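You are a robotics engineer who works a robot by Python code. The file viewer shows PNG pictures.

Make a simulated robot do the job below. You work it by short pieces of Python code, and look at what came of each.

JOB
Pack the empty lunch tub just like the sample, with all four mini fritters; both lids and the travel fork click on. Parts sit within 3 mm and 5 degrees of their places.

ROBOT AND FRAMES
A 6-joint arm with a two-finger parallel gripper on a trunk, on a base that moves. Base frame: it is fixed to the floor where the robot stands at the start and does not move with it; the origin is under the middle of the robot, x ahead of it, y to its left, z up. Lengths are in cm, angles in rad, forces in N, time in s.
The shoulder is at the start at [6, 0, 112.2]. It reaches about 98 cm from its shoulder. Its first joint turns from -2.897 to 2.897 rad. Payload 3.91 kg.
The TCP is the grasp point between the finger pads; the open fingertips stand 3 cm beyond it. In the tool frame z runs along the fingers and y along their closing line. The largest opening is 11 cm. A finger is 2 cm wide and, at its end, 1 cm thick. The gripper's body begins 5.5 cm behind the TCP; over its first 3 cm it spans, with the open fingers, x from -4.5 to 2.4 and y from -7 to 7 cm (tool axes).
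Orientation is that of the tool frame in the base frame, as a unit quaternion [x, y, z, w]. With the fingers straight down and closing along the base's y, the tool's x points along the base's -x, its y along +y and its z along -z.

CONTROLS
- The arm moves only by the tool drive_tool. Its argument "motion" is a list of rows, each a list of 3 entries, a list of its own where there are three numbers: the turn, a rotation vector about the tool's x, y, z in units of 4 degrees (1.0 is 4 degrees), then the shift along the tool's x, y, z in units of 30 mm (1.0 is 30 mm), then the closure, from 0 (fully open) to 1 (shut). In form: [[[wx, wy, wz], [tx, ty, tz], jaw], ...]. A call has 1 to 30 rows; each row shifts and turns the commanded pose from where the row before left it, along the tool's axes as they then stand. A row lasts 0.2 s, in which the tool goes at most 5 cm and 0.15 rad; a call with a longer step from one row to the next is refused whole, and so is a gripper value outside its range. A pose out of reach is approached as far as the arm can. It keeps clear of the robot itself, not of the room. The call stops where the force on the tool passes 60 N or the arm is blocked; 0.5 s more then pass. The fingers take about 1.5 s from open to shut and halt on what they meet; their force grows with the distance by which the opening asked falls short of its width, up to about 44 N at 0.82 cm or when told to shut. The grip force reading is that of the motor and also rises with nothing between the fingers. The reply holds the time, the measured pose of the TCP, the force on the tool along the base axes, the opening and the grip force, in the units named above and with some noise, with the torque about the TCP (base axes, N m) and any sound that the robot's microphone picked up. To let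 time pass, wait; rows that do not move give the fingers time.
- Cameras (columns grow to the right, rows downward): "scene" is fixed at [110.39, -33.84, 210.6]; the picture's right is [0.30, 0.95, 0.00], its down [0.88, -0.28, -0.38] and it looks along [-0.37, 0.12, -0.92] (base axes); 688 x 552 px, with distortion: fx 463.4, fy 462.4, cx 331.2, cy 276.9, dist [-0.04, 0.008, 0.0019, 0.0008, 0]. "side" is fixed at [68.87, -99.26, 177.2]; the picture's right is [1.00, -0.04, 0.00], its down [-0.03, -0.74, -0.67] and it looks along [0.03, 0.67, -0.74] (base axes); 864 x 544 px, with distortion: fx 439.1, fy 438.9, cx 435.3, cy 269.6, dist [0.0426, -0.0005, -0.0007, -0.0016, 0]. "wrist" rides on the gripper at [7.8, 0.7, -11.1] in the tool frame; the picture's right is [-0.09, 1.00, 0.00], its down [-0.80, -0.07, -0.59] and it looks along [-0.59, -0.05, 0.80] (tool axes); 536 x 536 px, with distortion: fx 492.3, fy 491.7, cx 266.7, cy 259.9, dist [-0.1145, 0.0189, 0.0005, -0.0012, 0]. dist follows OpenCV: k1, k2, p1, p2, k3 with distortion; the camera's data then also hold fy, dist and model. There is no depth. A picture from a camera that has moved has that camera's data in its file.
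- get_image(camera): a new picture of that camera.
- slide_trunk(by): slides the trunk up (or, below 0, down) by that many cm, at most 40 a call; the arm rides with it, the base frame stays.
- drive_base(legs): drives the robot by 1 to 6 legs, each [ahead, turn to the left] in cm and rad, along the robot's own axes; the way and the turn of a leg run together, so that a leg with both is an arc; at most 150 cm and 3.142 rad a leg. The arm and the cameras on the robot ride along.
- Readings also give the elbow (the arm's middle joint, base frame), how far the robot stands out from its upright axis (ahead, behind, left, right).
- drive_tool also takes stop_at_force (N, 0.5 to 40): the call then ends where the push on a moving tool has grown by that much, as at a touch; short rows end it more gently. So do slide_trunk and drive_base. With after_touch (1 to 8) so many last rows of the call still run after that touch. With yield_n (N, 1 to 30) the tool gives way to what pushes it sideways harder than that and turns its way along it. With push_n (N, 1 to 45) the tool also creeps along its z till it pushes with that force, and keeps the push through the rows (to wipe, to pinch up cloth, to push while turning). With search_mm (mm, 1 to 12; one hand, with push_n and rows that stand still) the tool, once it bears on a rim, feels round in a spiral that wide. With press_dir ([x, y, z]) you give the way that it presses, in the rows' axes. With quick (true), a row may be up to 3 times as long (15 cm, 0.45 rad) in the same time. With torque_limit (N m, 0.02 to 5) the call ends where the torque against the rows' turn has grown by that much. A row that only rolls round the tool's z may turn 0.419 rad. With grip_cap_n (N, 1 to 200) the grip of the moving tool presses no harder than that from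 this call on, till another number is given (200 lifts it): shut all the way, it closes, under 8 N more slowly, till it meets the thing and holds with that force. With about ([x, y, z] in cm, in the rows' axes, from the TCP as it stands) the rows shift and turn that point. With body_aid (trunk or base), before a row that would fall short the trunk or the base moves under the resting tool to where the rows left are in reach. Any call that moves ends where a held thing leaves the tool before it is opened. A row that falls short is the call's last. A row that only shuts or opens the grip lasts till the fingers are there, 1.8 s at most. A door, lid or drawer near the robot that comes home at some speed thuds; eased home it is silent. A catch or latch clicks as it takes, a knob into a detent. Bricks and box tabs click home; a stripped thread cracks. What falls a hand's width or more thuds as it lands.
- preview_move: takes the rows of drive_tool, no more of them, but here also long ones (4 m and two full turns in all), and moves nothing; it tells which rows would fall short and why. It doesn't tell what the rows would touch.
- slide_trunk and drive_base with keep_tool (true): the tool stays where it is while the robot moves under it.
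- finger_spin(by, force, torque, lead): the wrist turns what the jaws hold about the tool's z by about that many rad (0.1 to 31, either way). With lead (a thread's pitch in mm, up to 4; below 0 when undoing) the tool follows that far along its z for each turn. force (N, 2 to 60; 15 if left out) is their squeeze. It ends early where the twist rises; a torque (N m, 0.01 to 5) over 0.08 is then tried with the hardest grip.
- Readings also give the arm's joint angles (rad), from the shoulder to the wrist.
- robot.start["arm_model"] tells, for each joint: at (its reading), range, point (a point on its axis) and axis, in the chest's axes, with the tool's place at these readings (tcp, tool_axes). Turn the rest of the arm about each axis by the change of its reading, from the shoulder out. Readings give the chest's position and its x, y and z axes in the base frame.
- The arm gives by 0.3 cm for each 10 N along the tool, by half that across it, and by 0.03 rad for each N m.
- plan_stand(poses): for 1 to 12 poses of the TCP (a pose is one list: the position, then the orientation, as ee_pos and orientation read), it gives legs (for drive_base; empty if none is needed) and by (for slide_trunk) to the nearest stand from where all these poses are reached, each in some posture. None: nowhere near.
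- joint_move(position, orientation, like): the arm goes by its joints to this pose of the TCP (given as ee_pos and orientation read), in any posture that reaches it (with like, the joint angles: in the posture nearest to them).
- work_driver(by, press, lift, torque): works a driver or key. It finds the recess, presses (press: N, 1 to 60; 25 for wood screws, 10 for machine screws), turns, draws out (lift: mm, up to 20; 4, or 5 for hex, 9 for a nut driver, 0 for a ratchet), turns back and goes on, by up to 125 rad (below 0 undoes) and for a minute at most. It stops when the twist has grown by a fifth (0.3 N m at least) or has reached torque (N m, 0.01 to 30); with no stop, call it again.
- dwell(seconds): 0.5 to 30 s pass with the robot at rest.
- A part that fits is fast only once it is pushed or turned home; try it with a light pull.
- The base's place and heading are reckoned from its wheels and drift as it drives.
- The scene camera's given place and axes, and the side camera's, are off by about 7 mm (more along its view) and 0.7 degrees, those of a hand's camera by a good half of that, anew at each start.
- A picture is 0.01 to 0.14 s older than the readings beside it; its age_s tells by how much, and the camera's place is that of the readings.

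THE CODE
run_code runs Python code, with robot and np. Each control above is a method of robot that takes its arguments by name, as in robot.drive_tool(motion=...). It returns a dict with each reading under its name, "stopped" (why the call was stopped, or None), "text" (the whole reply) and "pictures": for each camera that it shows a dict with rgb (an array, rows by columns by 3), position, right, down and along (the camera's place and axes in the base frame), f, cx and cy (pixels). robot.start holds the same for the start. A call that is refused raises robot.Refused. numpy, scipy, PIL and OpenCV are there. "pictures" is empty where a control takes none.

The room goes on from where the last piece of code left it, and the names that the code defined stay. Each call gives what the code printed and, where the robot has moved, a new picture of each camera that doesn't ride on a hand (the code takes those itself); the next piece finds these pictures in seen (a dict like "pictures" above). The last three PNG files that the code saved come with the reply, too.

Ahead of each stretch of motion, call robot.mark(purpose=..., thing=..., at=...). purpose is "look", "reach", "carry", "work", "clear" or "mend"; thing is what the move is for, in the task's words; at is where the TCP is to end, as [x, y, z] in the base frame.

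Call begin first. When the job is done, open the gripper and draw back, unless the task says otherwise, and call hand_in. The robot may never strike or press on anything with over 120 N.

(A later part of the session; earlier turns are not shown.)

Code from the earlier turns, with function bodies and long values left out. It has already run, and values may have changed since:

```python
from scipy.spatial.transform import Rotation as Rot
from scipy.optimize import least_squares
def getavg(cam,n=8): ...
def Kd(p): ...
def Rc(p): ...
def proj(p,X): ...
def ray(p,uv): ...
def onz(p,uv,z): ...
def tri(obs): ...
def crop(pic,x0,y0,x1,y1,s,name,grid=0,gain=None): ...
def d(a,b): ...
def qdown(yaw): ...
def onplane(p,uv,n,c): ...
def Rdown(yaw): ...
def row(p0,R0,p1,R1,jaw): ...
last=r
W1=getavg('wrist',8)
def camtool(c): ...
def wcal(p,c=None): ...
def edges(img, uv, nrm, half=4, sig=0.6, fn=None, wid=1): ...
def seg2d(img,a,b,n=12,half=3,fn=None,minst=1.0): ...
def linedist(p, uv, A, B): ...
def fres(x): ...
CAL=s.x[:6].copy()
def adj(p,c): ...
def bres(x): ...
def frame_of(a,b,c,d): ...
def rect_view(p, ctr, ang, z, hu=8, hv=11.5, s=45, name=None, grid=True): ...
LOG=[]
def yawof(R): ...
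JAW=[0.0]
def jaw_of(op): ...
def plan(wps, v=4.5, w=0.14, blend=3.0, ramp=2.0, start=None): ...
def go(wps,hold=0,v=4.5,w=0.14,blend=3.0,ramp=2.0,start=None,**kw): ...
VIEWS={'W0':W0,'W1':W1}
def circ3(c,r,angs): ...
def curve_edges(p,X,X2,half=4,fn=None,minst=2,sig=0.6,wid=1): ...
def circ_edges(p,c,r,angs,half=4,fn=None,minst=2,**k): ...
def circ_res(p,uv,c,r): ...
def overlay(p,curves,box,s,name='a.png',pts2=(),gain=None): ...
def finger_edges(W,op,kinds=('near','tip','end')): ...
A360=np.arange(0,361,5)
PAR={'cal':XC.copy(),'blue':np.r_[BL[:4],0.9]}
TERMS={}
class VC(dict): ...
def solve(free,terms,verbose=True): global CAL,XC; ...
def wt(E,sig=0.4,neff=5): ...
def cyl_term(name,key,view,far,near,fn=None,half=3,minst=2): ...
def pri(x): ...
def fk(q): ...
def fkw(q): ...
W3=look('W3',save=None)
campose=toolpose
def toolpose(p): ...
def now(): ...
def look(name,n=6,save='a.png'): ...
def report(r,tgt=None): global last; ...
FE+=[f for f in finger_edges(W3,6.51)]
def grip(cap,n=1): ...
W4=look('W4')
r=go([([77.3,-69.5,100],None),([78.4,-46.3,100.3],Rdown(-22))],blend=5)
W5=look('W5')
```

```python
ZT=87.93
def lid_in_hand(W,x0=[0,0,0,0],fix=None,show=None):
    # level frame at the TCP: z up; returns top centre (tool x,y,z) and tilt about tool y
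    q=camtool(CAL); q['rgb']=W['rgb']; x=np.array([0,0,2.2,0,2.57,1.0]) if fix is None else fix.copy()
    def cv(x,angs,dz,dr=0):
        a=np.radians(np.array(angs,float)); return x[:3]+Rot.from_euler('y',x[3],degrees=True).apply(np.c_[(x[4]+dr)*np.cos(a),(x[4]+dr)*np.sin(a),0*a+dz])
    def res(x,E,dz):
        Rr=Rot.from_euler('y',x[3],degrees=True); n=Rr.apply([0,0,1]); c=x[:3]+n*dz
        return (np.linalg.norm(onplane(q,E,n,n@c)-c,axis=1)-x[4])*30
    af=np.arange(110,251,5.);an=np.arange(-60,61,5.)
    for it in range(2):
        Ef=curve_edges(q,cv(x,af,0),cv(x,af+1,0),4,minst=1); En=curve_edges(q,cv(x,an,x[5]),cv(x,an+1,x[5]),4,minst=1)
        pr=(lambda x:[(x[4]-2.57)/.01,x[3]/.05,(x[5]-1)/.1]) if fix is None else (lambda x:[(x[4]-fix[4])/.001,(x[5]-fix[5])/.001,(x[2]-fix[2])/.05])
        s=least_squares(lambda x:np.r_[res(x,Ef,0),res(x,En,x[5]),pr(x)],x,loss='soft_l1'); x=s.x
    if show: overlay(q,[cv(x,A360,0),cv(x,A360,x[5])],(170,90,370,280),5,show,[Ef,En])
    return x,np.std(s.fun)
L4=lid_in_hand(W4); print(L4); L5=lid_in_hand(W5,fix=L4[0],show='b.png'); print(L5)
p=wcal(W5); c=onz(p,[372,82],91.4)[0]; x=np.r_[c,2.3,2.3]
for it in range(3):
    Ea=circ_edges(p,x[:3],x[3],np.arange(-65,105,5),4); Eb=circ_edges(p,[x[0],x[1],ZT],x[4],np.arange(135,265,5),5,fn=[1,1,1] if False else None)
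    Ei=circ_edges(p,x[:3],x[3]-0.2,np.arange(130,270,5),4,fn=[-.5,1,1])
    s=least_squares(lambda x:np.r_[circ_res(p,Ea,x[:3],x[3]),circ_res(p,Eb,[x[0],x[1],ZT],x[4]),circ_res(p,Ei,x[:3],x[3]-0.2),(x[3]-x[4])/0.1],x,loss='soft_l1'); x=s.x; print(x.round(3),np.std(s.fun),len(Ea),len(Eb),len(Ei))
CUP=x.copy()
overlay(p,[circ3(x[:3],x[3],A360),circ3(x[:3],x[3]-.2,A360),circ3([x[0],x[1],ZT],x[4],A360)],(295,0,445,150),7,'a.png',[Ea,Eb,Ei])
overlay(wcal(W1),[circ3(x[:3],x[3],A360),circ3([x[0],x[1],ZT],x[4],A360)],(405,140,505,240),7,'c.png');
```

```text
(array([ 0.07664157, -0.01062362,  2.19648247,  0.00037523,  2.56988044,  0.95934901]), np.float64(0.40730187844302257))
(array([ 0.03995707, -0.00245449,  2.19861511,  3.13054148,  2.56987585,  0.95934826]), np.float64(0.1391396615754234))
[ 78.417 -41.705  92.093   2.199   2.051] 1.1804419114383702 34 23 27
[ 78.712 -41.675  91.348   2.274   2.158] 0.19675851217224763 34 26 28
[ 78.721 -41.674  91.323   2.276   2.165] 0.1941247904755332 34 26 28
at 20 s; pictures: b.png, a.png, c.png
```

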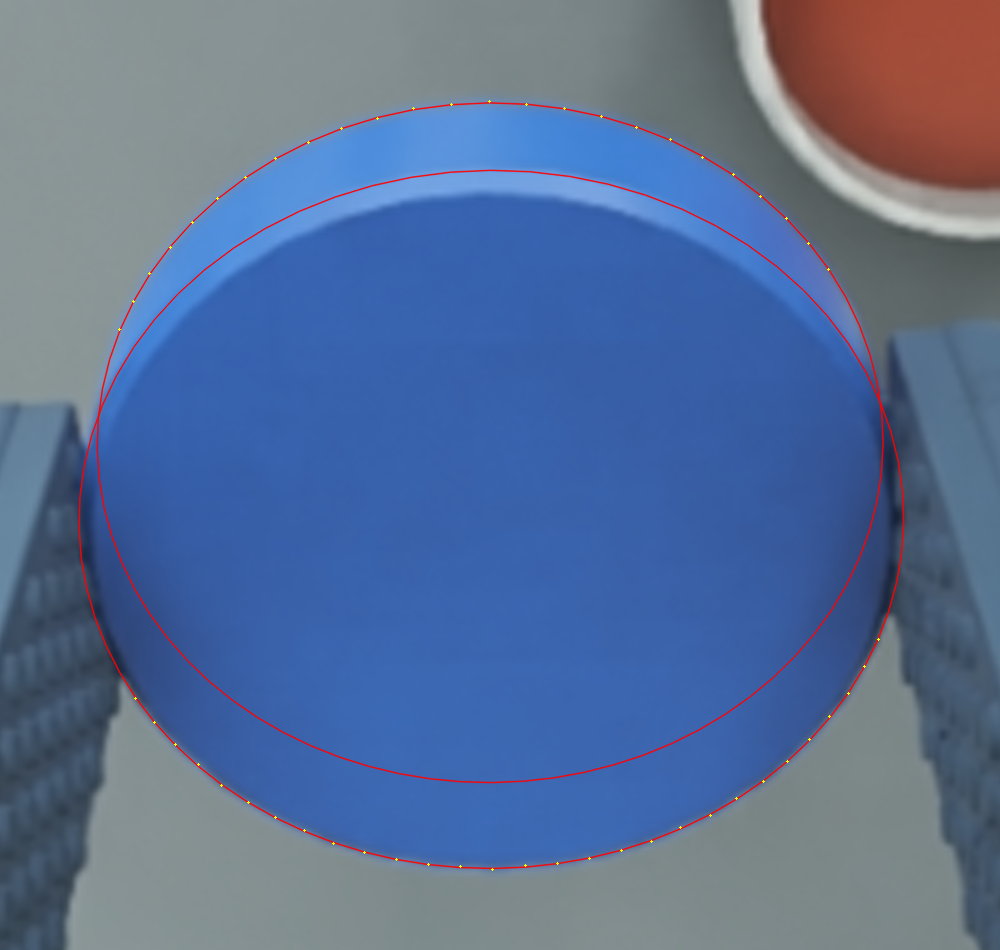

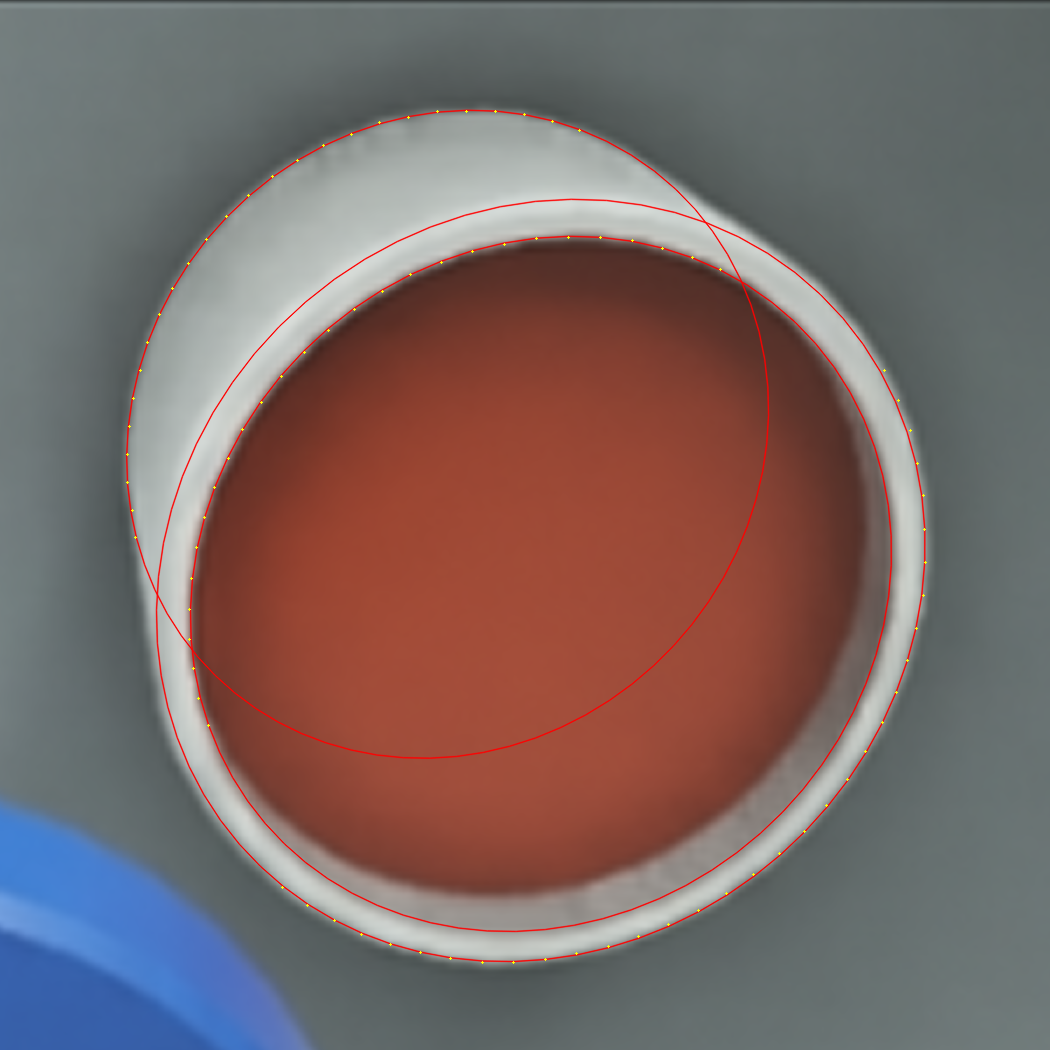

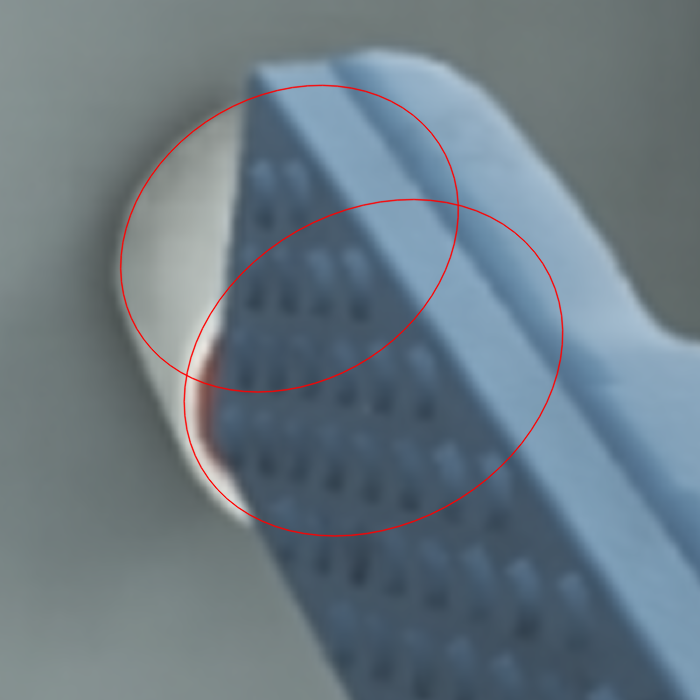

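```python
Rl=Rdown(-35)*Rot.from_euler('y',-3.0,degrees=True)
off=np.array([0.09,0,3.16])
tgt=np.array([CUP[0],CUP[1],CUP[2]+0.6])-Rl.apply(off)
r=go([(tgt+[0,0,2.5],Rl),(tgt,Rl)],v=2,blend=2,hold=1)
W6=look('W6',save=None)
L6=lid_in_hand(W6,fix=L5[0]); print(L6)
t,R=now(); x=L6[0]; n=Rot.from_euler('y',x[3],degrees=True).apply([0,0,1]); print('lid bottom',t+R.apply(x[:3]+n*x[5]),np.degrees(R.apply(n)[:2]))
p=wcal(W6); Eb=circ_edges(p,[CUP[0],CUP[1],ZT],CUP[4],np.arange(75,215,5),5)
s=least_squares(lambda c:circ_res(p,Eb,[c[0],c[1],ZT],CUP[4]),CUP[:2],loss='soft_l1'); print('cup',s.x,np.std(s.fun))
overlay(p,[circ3(CUP[:3],CUP[3],A360),circ3([CUP[0],CUP[1],ZT],CUP[4],A360)],(0,0,536,340),2.4,'a.png',[Eb]);
```

```text
t 21.8 stop: None | p [ 78.72 -41.73  94.97] yaw -34.84 lean [ 1.94 -2.05] | F [0.5, 0.2, -0.2] T [0.0, -0.01, 0.02] open 5.08 grip 26.4
    err [ 0.06 -0.1  -0.11] [-0.33  0.52  0.13] ee-fk [ 0.2  -0.13  0.04] cam-fk [0.07 0.08 0.03] [0.   0.01 0.13] trunk 6.3
(array([ 0.03375647, -0.00254029,  2.19163477,  3.62653971,  2.56988973,  0.95934651]), np.float64(0.27592136394905425))
lid bottom [ 78.74546592 -41.78674793  91.82316981] [-1.03169443  0.02603067]
cup [ 78.6630025  -41.76561276] 0.1414796950812379
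at 22 s; pictures: scene, side, a.png
```

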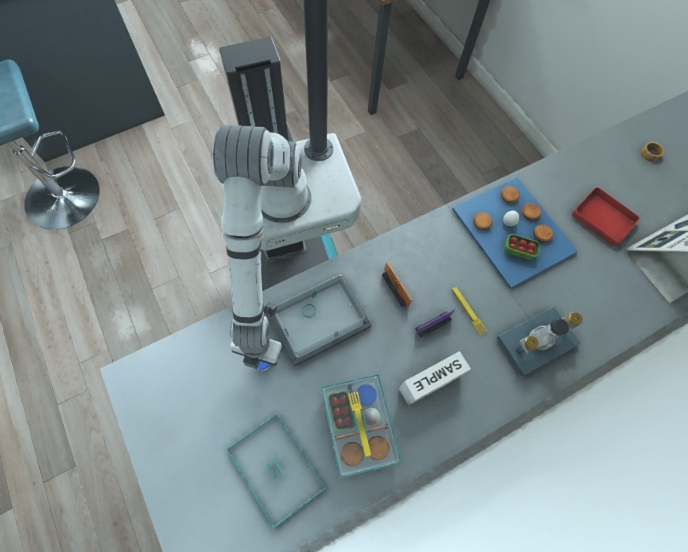

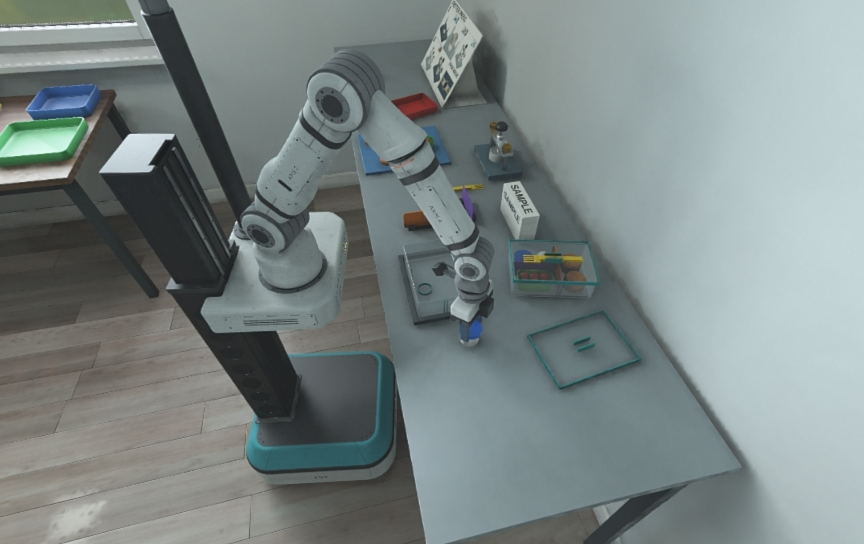

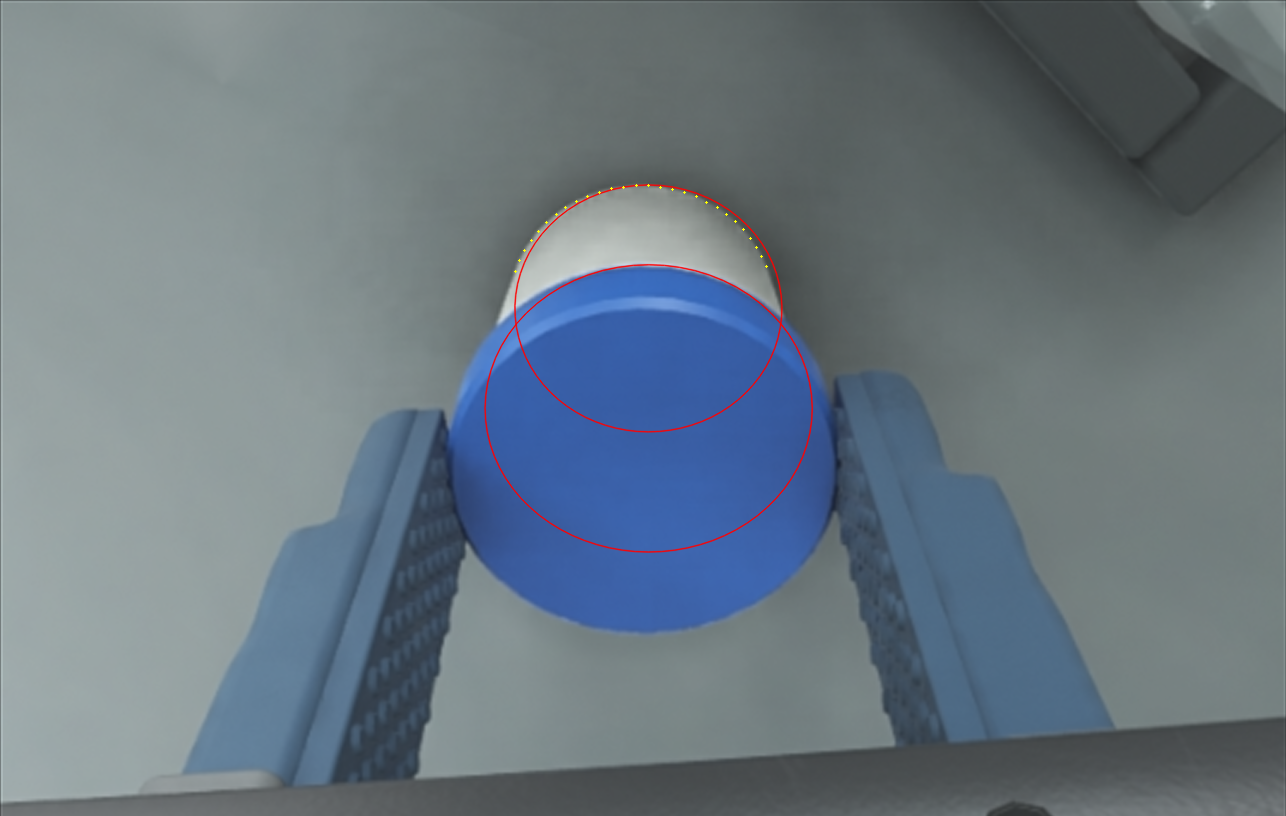

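```python
robot.mark(purpose='work',thing='small lid of the sauce cup',at=[78.65,-41.7,93.7])
t,R=now()
r=go([(t+[-0.05,0.0,-0.4],None),(t+[-0.05,0.0,-1.8],None)],v=0.15,ramp=0,blend=0,stop_at_force=6)
W7=look('W7',save=None); L7=lid_in_hand(W7,fix=L5[0]); print(L7)
overlay(wcal(W7),[circ3([CUP[0],CUP[1],ZT],CUP[4],A360)],(0,0,536,340),2.4,'a.png');
```

```text
t 24.4 stop: stopped in row 10: the force on the tool changed by as much as was asked; the commanded pose now lies on the row's line, as far along as the tool got | p [ 78.65 -41.68  94.19] yaw -34.82 lean [ 2.01 -2.02] | F [-0.2, 0.6, 2.2] T [0.04, -0.05, -0.01] open 5.08 grip 26.3
    err [-0.02  0.05  1.02] [ 0.02 -0.07  0.03] ee-fk [ 0.08 -0.03  0.03] cam-fk [ 0.08  0.04 -0.09] [0.14 0.02 0.11] trunk 6.2
   >> stopped in row 10: the force on the tool changed by as much as was asked; the commanded pose now lies on the row's line, as far along as the tool got
(array([ 0.03548528, -0.00160229,  2.19436598,  3.48518657,  2.56988391,  0.9593452 ]), np.float64(0.3634324185594587))
at 24 s; pictures: scene, side, a.png
```

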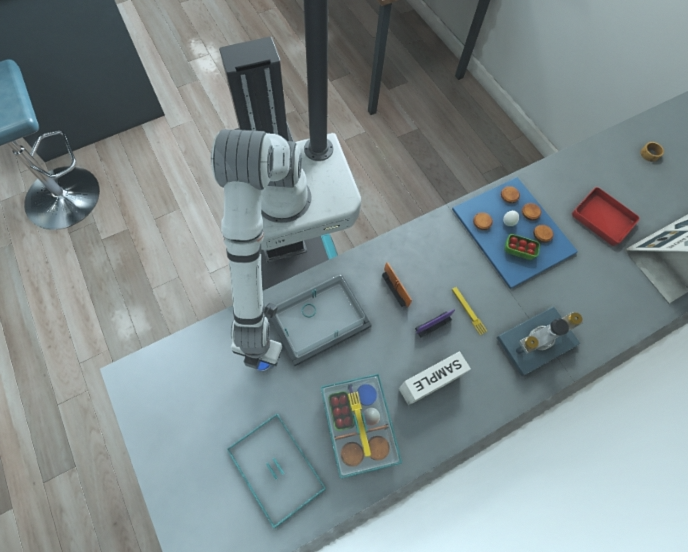

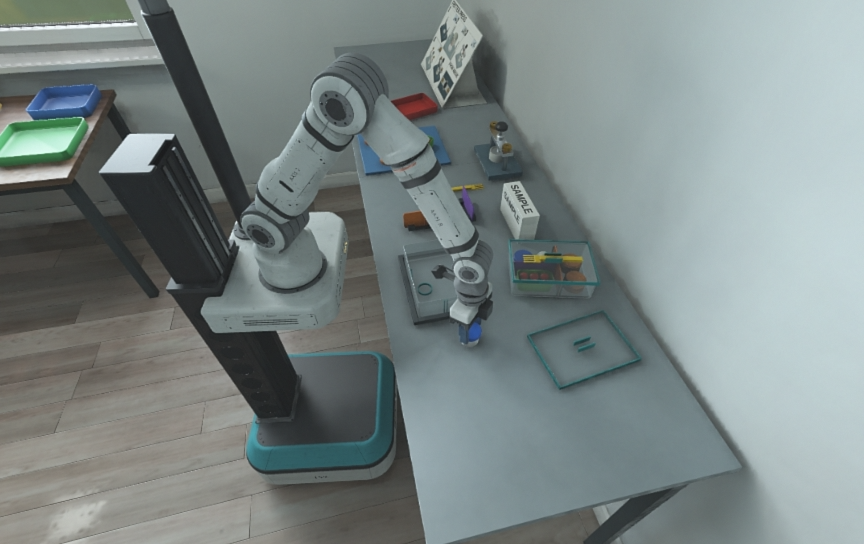

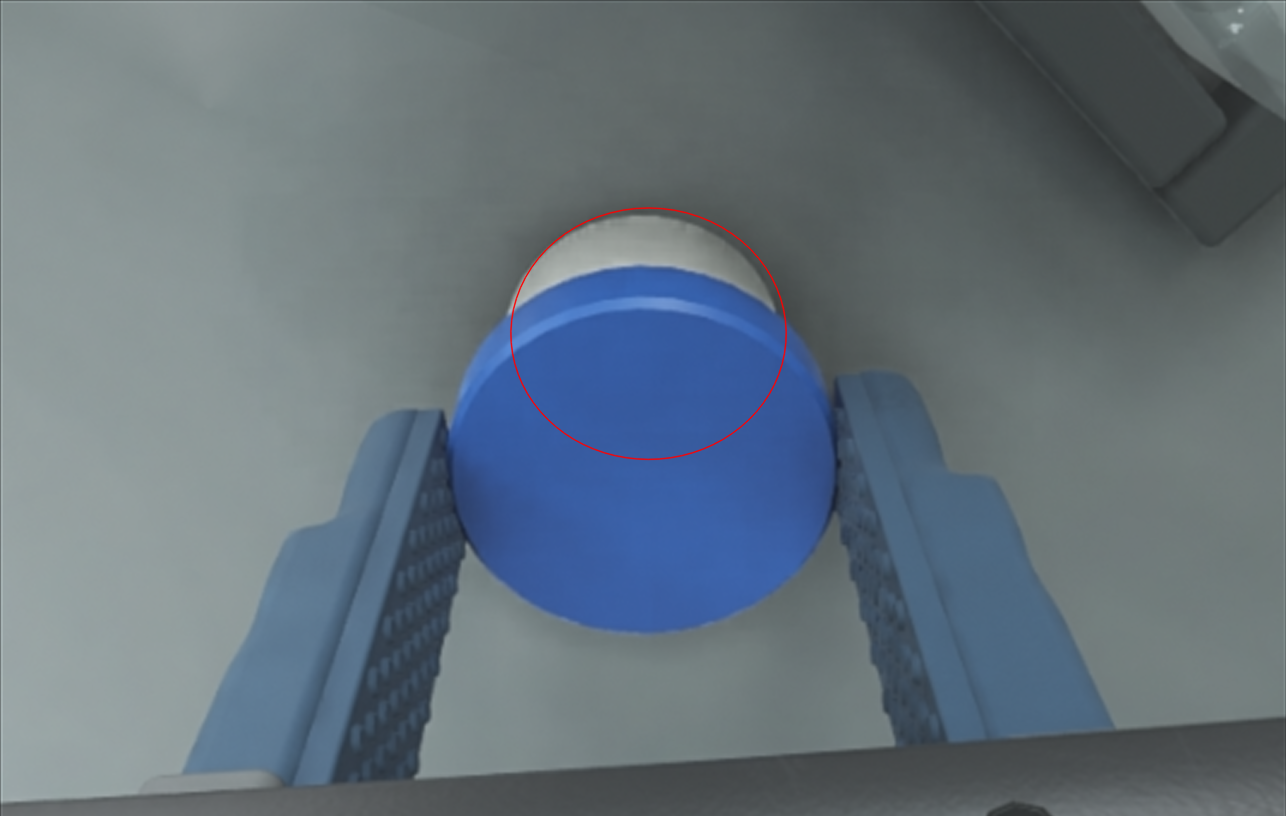

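```python
t,R=now()
r=go([(t+[0,0,-1.5],None)],v=0.12,ramp=0,blend=0,stop_at_force=22,grip_cap_n=44)
W7=look('W7',save=None); L7=lid_in_hand(W7,fix=L5[0]); print(L7, r['chest position'])
overlay(wcal(W7),[circ3([CUP[0],CUP[1],ZT],CUP[4],A360)],(0,0,536,340),2.4,'a.png');
```

```text
t 26.9 stop: stopped in row 10: the force on the tool changed by as much as was asked; the commanded pose now lies on the row's line, as far along as the tool got | p [ 78.6  -41.7   94.14] yaw -34.78 lean [ 2.54 -2.07] | F [0.1, 1.1, 1.6] T [0.01, 0.0, -0.01] open 5.06 grip 42.6
    err [-0.05 -0.02  1.45] [-0.05 -0.53  0.05] ee-fk [ 0.06 -0.08 -0.09] cam-fk [ 0.09  0.18 -0.05] [0.04 0.04 0.04] trunk 6.2
   >> heard: snap
   >> stopped in row 10: the force on the tool changed by as much as was asked; the commanded pose now lies on the row's line, as far along as the tool got
(array([ 0.02950171, -0.00061873,  2.19640554,  3.73206434,  2.56987895,  0.9593449 ]), np.float64(0.4533820550008191)) [29.94, -23.82, 112.21]
at 27 s; pictures: scene, side, a.png
```

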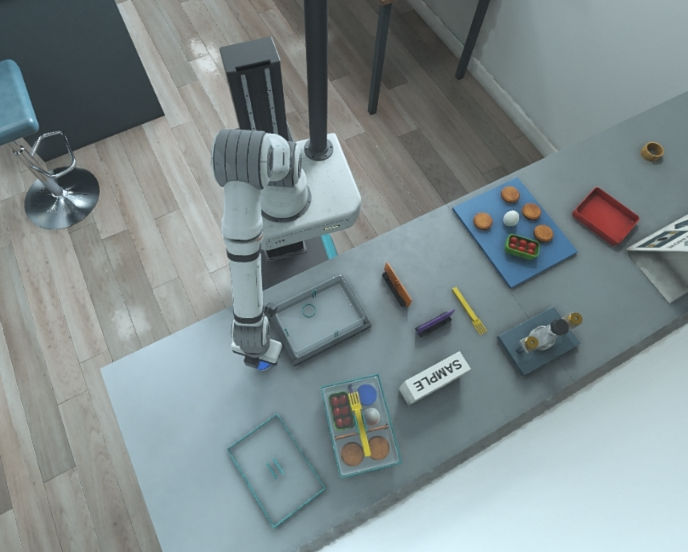

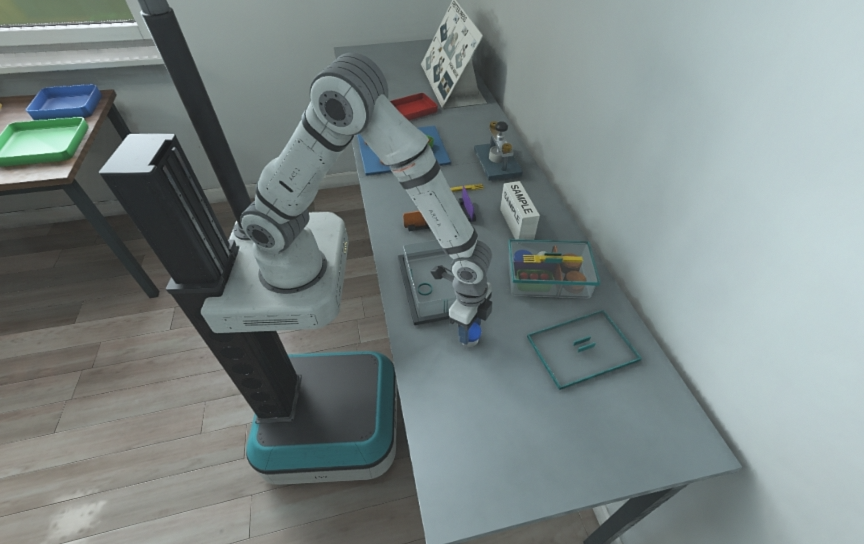

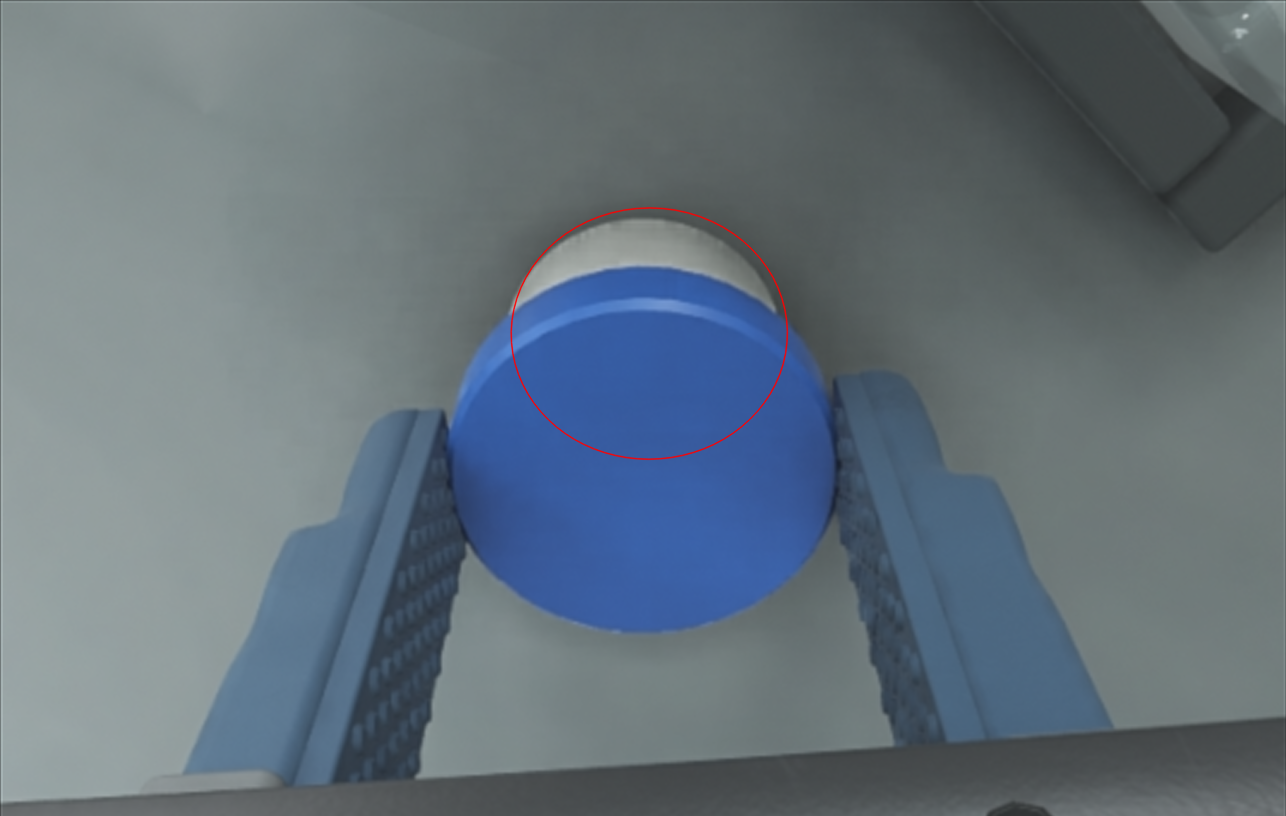

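```python
robot.mark(purpose='carry',thing='sauce cup with its lid',at=[69.6,-31.0,94.3])
t,R=now()
r=go([(t+[0,0,0.9],None)],v=0.4,ramp=1,hold=2)
W8=look('W8')
```

```text
t 28.3 stop: None | p [ 78.54 -41.79  94.95] yaw -34.79 lean [ 2.42 -2.07] | F [0.1, -0.4, -0.3] T [0.01, 0.0, -0.01] open 5.06 grip 42.9
    err [-0.07 -0.09 -0.09] [ 0.    0.12 -0.02] ee-fk [ 0.14 -0.06 -0.18] cam-fk [ 0.15  0.09 -0.06] [ 0.08 -0.04  0.09] trunk 6.2
   >> mean force: [0.52, -0.2, -0.23]
at 28 s; pictures: scene, side, a.png
```

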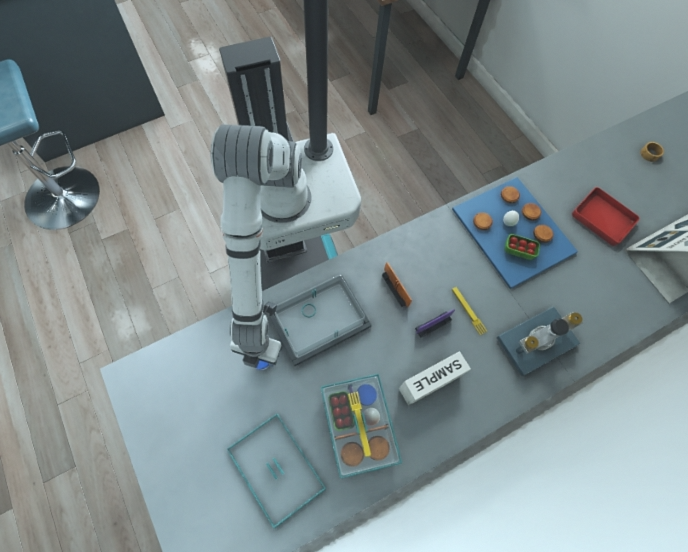

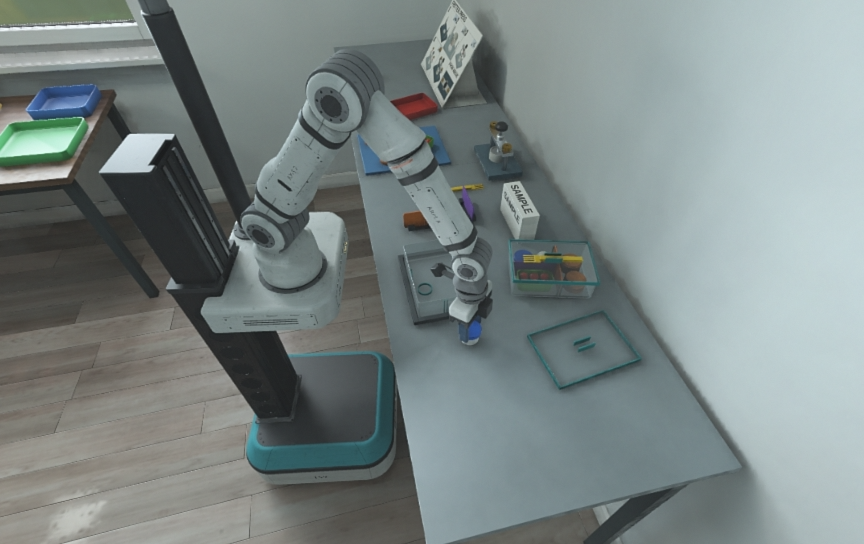

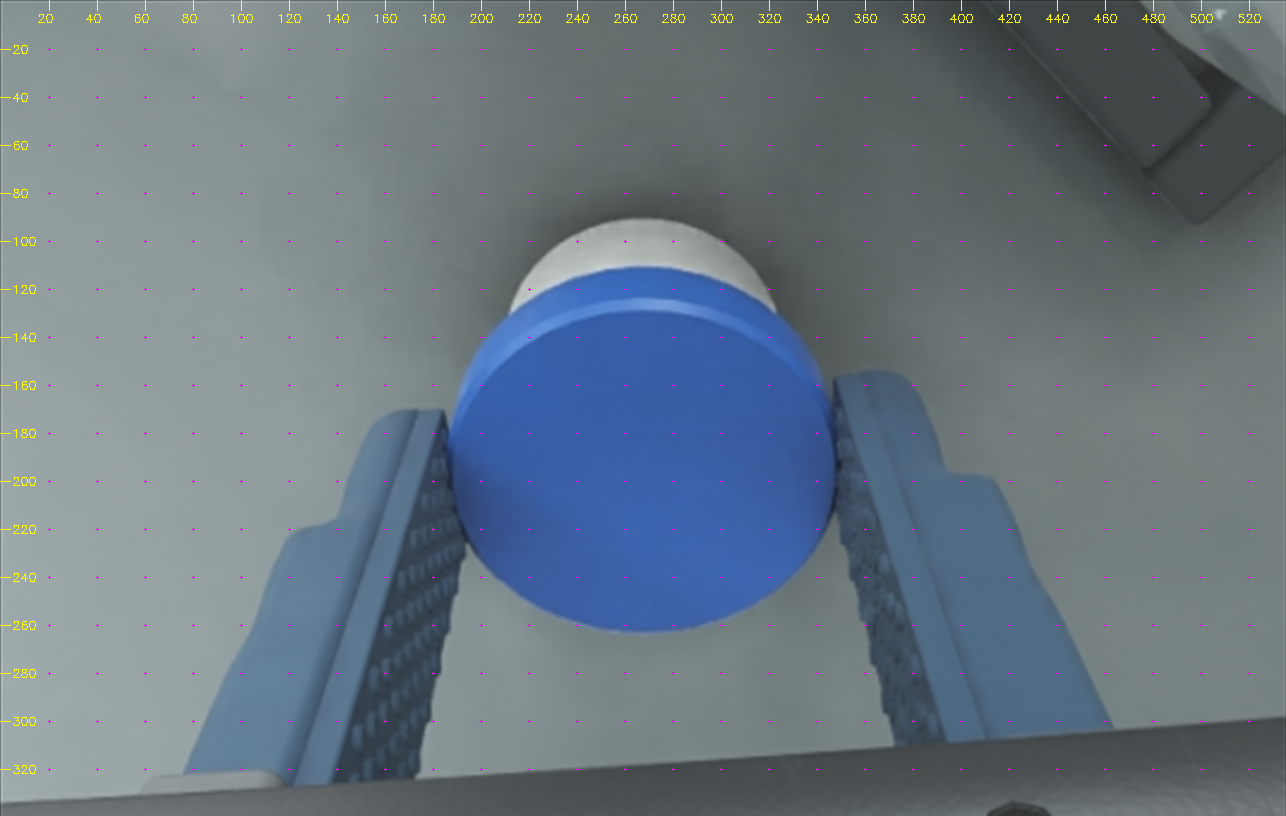

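```python
Rl=Rdown(-35)*Rot.from_euler('y',-3.3,degrees=True)
r=go([([78.5,-41.7,103.5],None),([73.8,-34.0,105],Rl)],v=3,blend=4,hold=1)
W9=look('W9',save='a.png')
r=go([([69.9,-31.0,102.3],Rl)],v=2.5,ramp=1,hold=1)
W10=look('W10',save='b.png')
```

```text
t 30.4 stop: None | p [ 73.89 -33.91 104.98] yaw -35.25 lean [ 2.36 -1.82] | F [0.7, -0.1, 0.2] T [0.01, -0.03, -0.01] open 5.06 grip 43.4
    err [ 0.09  0.09 -0.02] [ 0.09  0.33 -0.26] ee-fk [ 0.08 -0.07 -0.08] cam-fk [-0.04 -0.06 -0.14] [0.02 0.05 0.  ] trunk 6.2
t 31.5 stop: None | p [ 69.97 -30.99 102.29] yaw -35.27 lean [ 2.87 -2.09] | F [-1.1, -0.7, -0.6] T [0.01, -0.02, 0.01] open 5.06 grip 43.0
    err [ 0.07  0.01 -0.01] [-0.19 -0.17 -0.28] ee-fk [ 0.13 -0.11 -0.11] cam-fk [-0.16  0.05 -0.15] [ 0.1  -0.    0.07] trunk 6.2
at 31 s; pictures: scene, side, a.png, b.png
```

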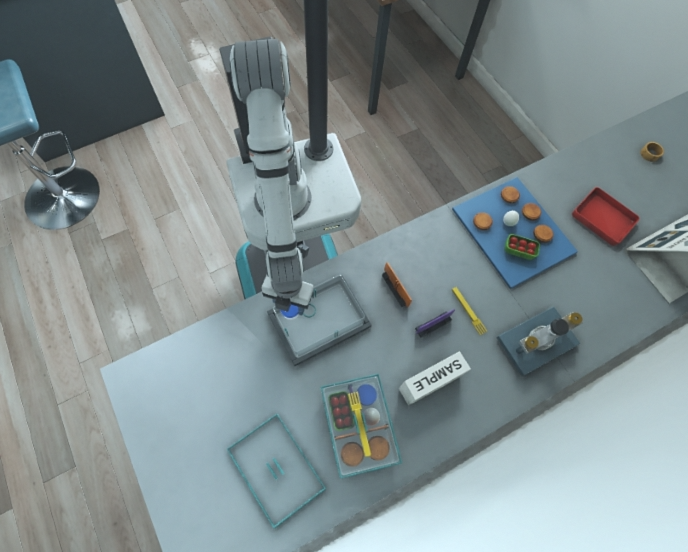

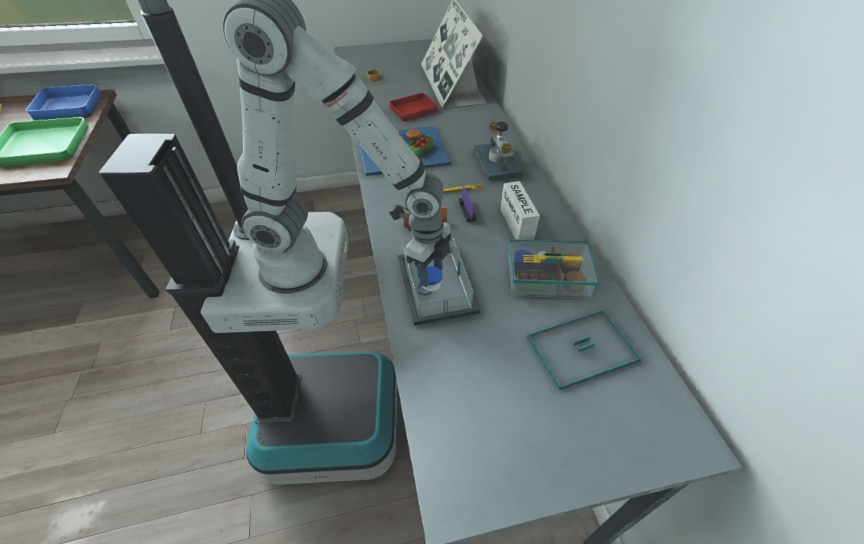

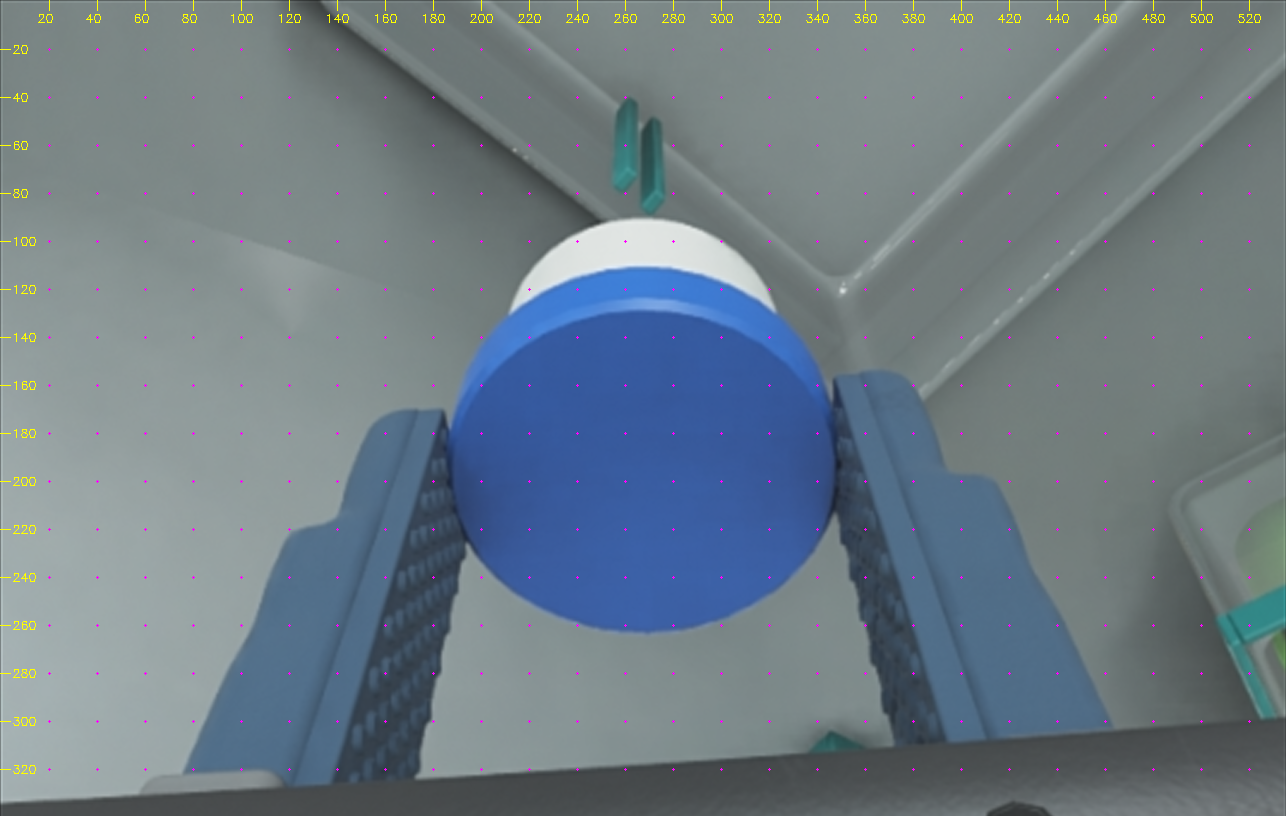

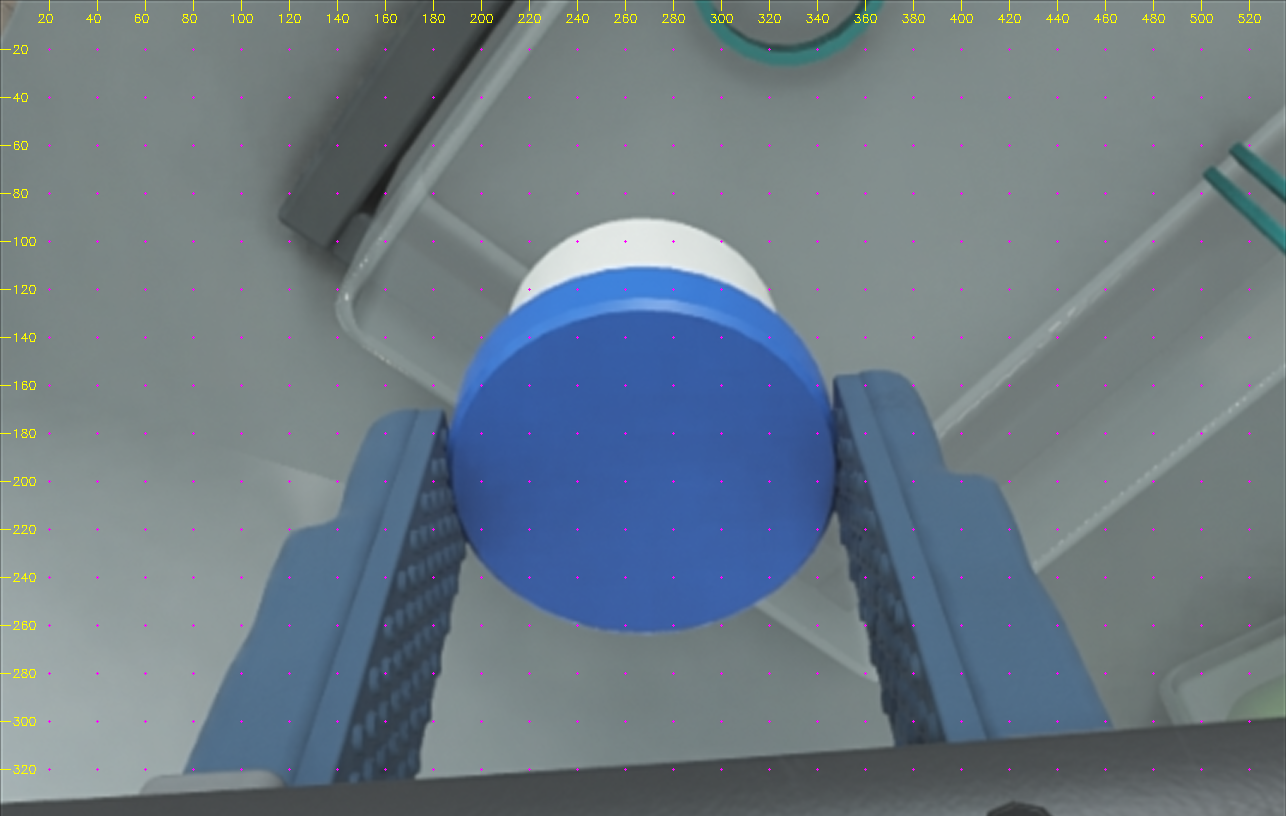

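```python
def now():
    p,R=fkw(last['joint angles']); dz=6.26-last['trunk travel left (down, up)'][1]
    return p+[0,0,dz if abs(dz)>0.12 else 0],R
for k in('W7','W8','W9','W10'): VIEWS[k]['pose']=fkw(VIEWS[k]['q'])
PAR['tub']=np.array([71.8,-24.0,10.0,6.85,10.15,94.2])
def T2W(uvz,T=None):
    T=PAR['tub'] if T is None else T; a=np.radians(T[2]); q=np.array(uvz,float)
    return np.stack([T[0]+q[...,0]*np.cos(a)-q[...,1]*np.sin(a),T[1]+q[...,0]*np.sin(a)+q[...,1]*np.cos(a),q[...,2]],-1)
def W2T(X,T=None):
    T=PAR['tub'] if T is None else T; a=np.radians(T[2]); X=np.array(X,float); dx=X[...,0]-T[0];dy=X[...,1]-T[1]
    return np.stack([dx*np.cos(a)+dy*np.sin(a),-dx*np.sin(a)+dy*np.cos(a),X[...,2]],-1)
def tubline(T,side,z,ins=0):
    a,b=T[3]-ins,T[4]-ins; z=T[5] if z=='rim' else z
    return T2W({'+u':[[a,-b,z],[a,b,z]],'-u':[[-a,-b,z],[-a,b,z]],'+v':[[-a,b,z],[a,b,z]],'-v':[[-a,-b,z],[a,-b,z]]}[side],T)
EDG={}
def tubterm(name,view,a,b,side,z,ins=0,half=2.5,fn=None,sig=0.5):
    E=seg2d(VIEWS[view]['rgb'],a,b,14,half,fn,minst=0.5); EDG.setdefault(view,{})[name]=E; w=wt(E,sig,2)
    TERMS[name]=lambda P,V:w*linedist(V[view],E,*tubline(P['tub'],side,z,ins))
crop(W9,120,0,330,110,6,'a.png',10,gain=True); crop(W10,110,0,250,180,6,'b.png',10,gain=True); crop(W9,330,0,536,175,6,'c.png',10,gain=True);
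```

```text
at 31 s; pictures: a.png, b.png, c.png
```

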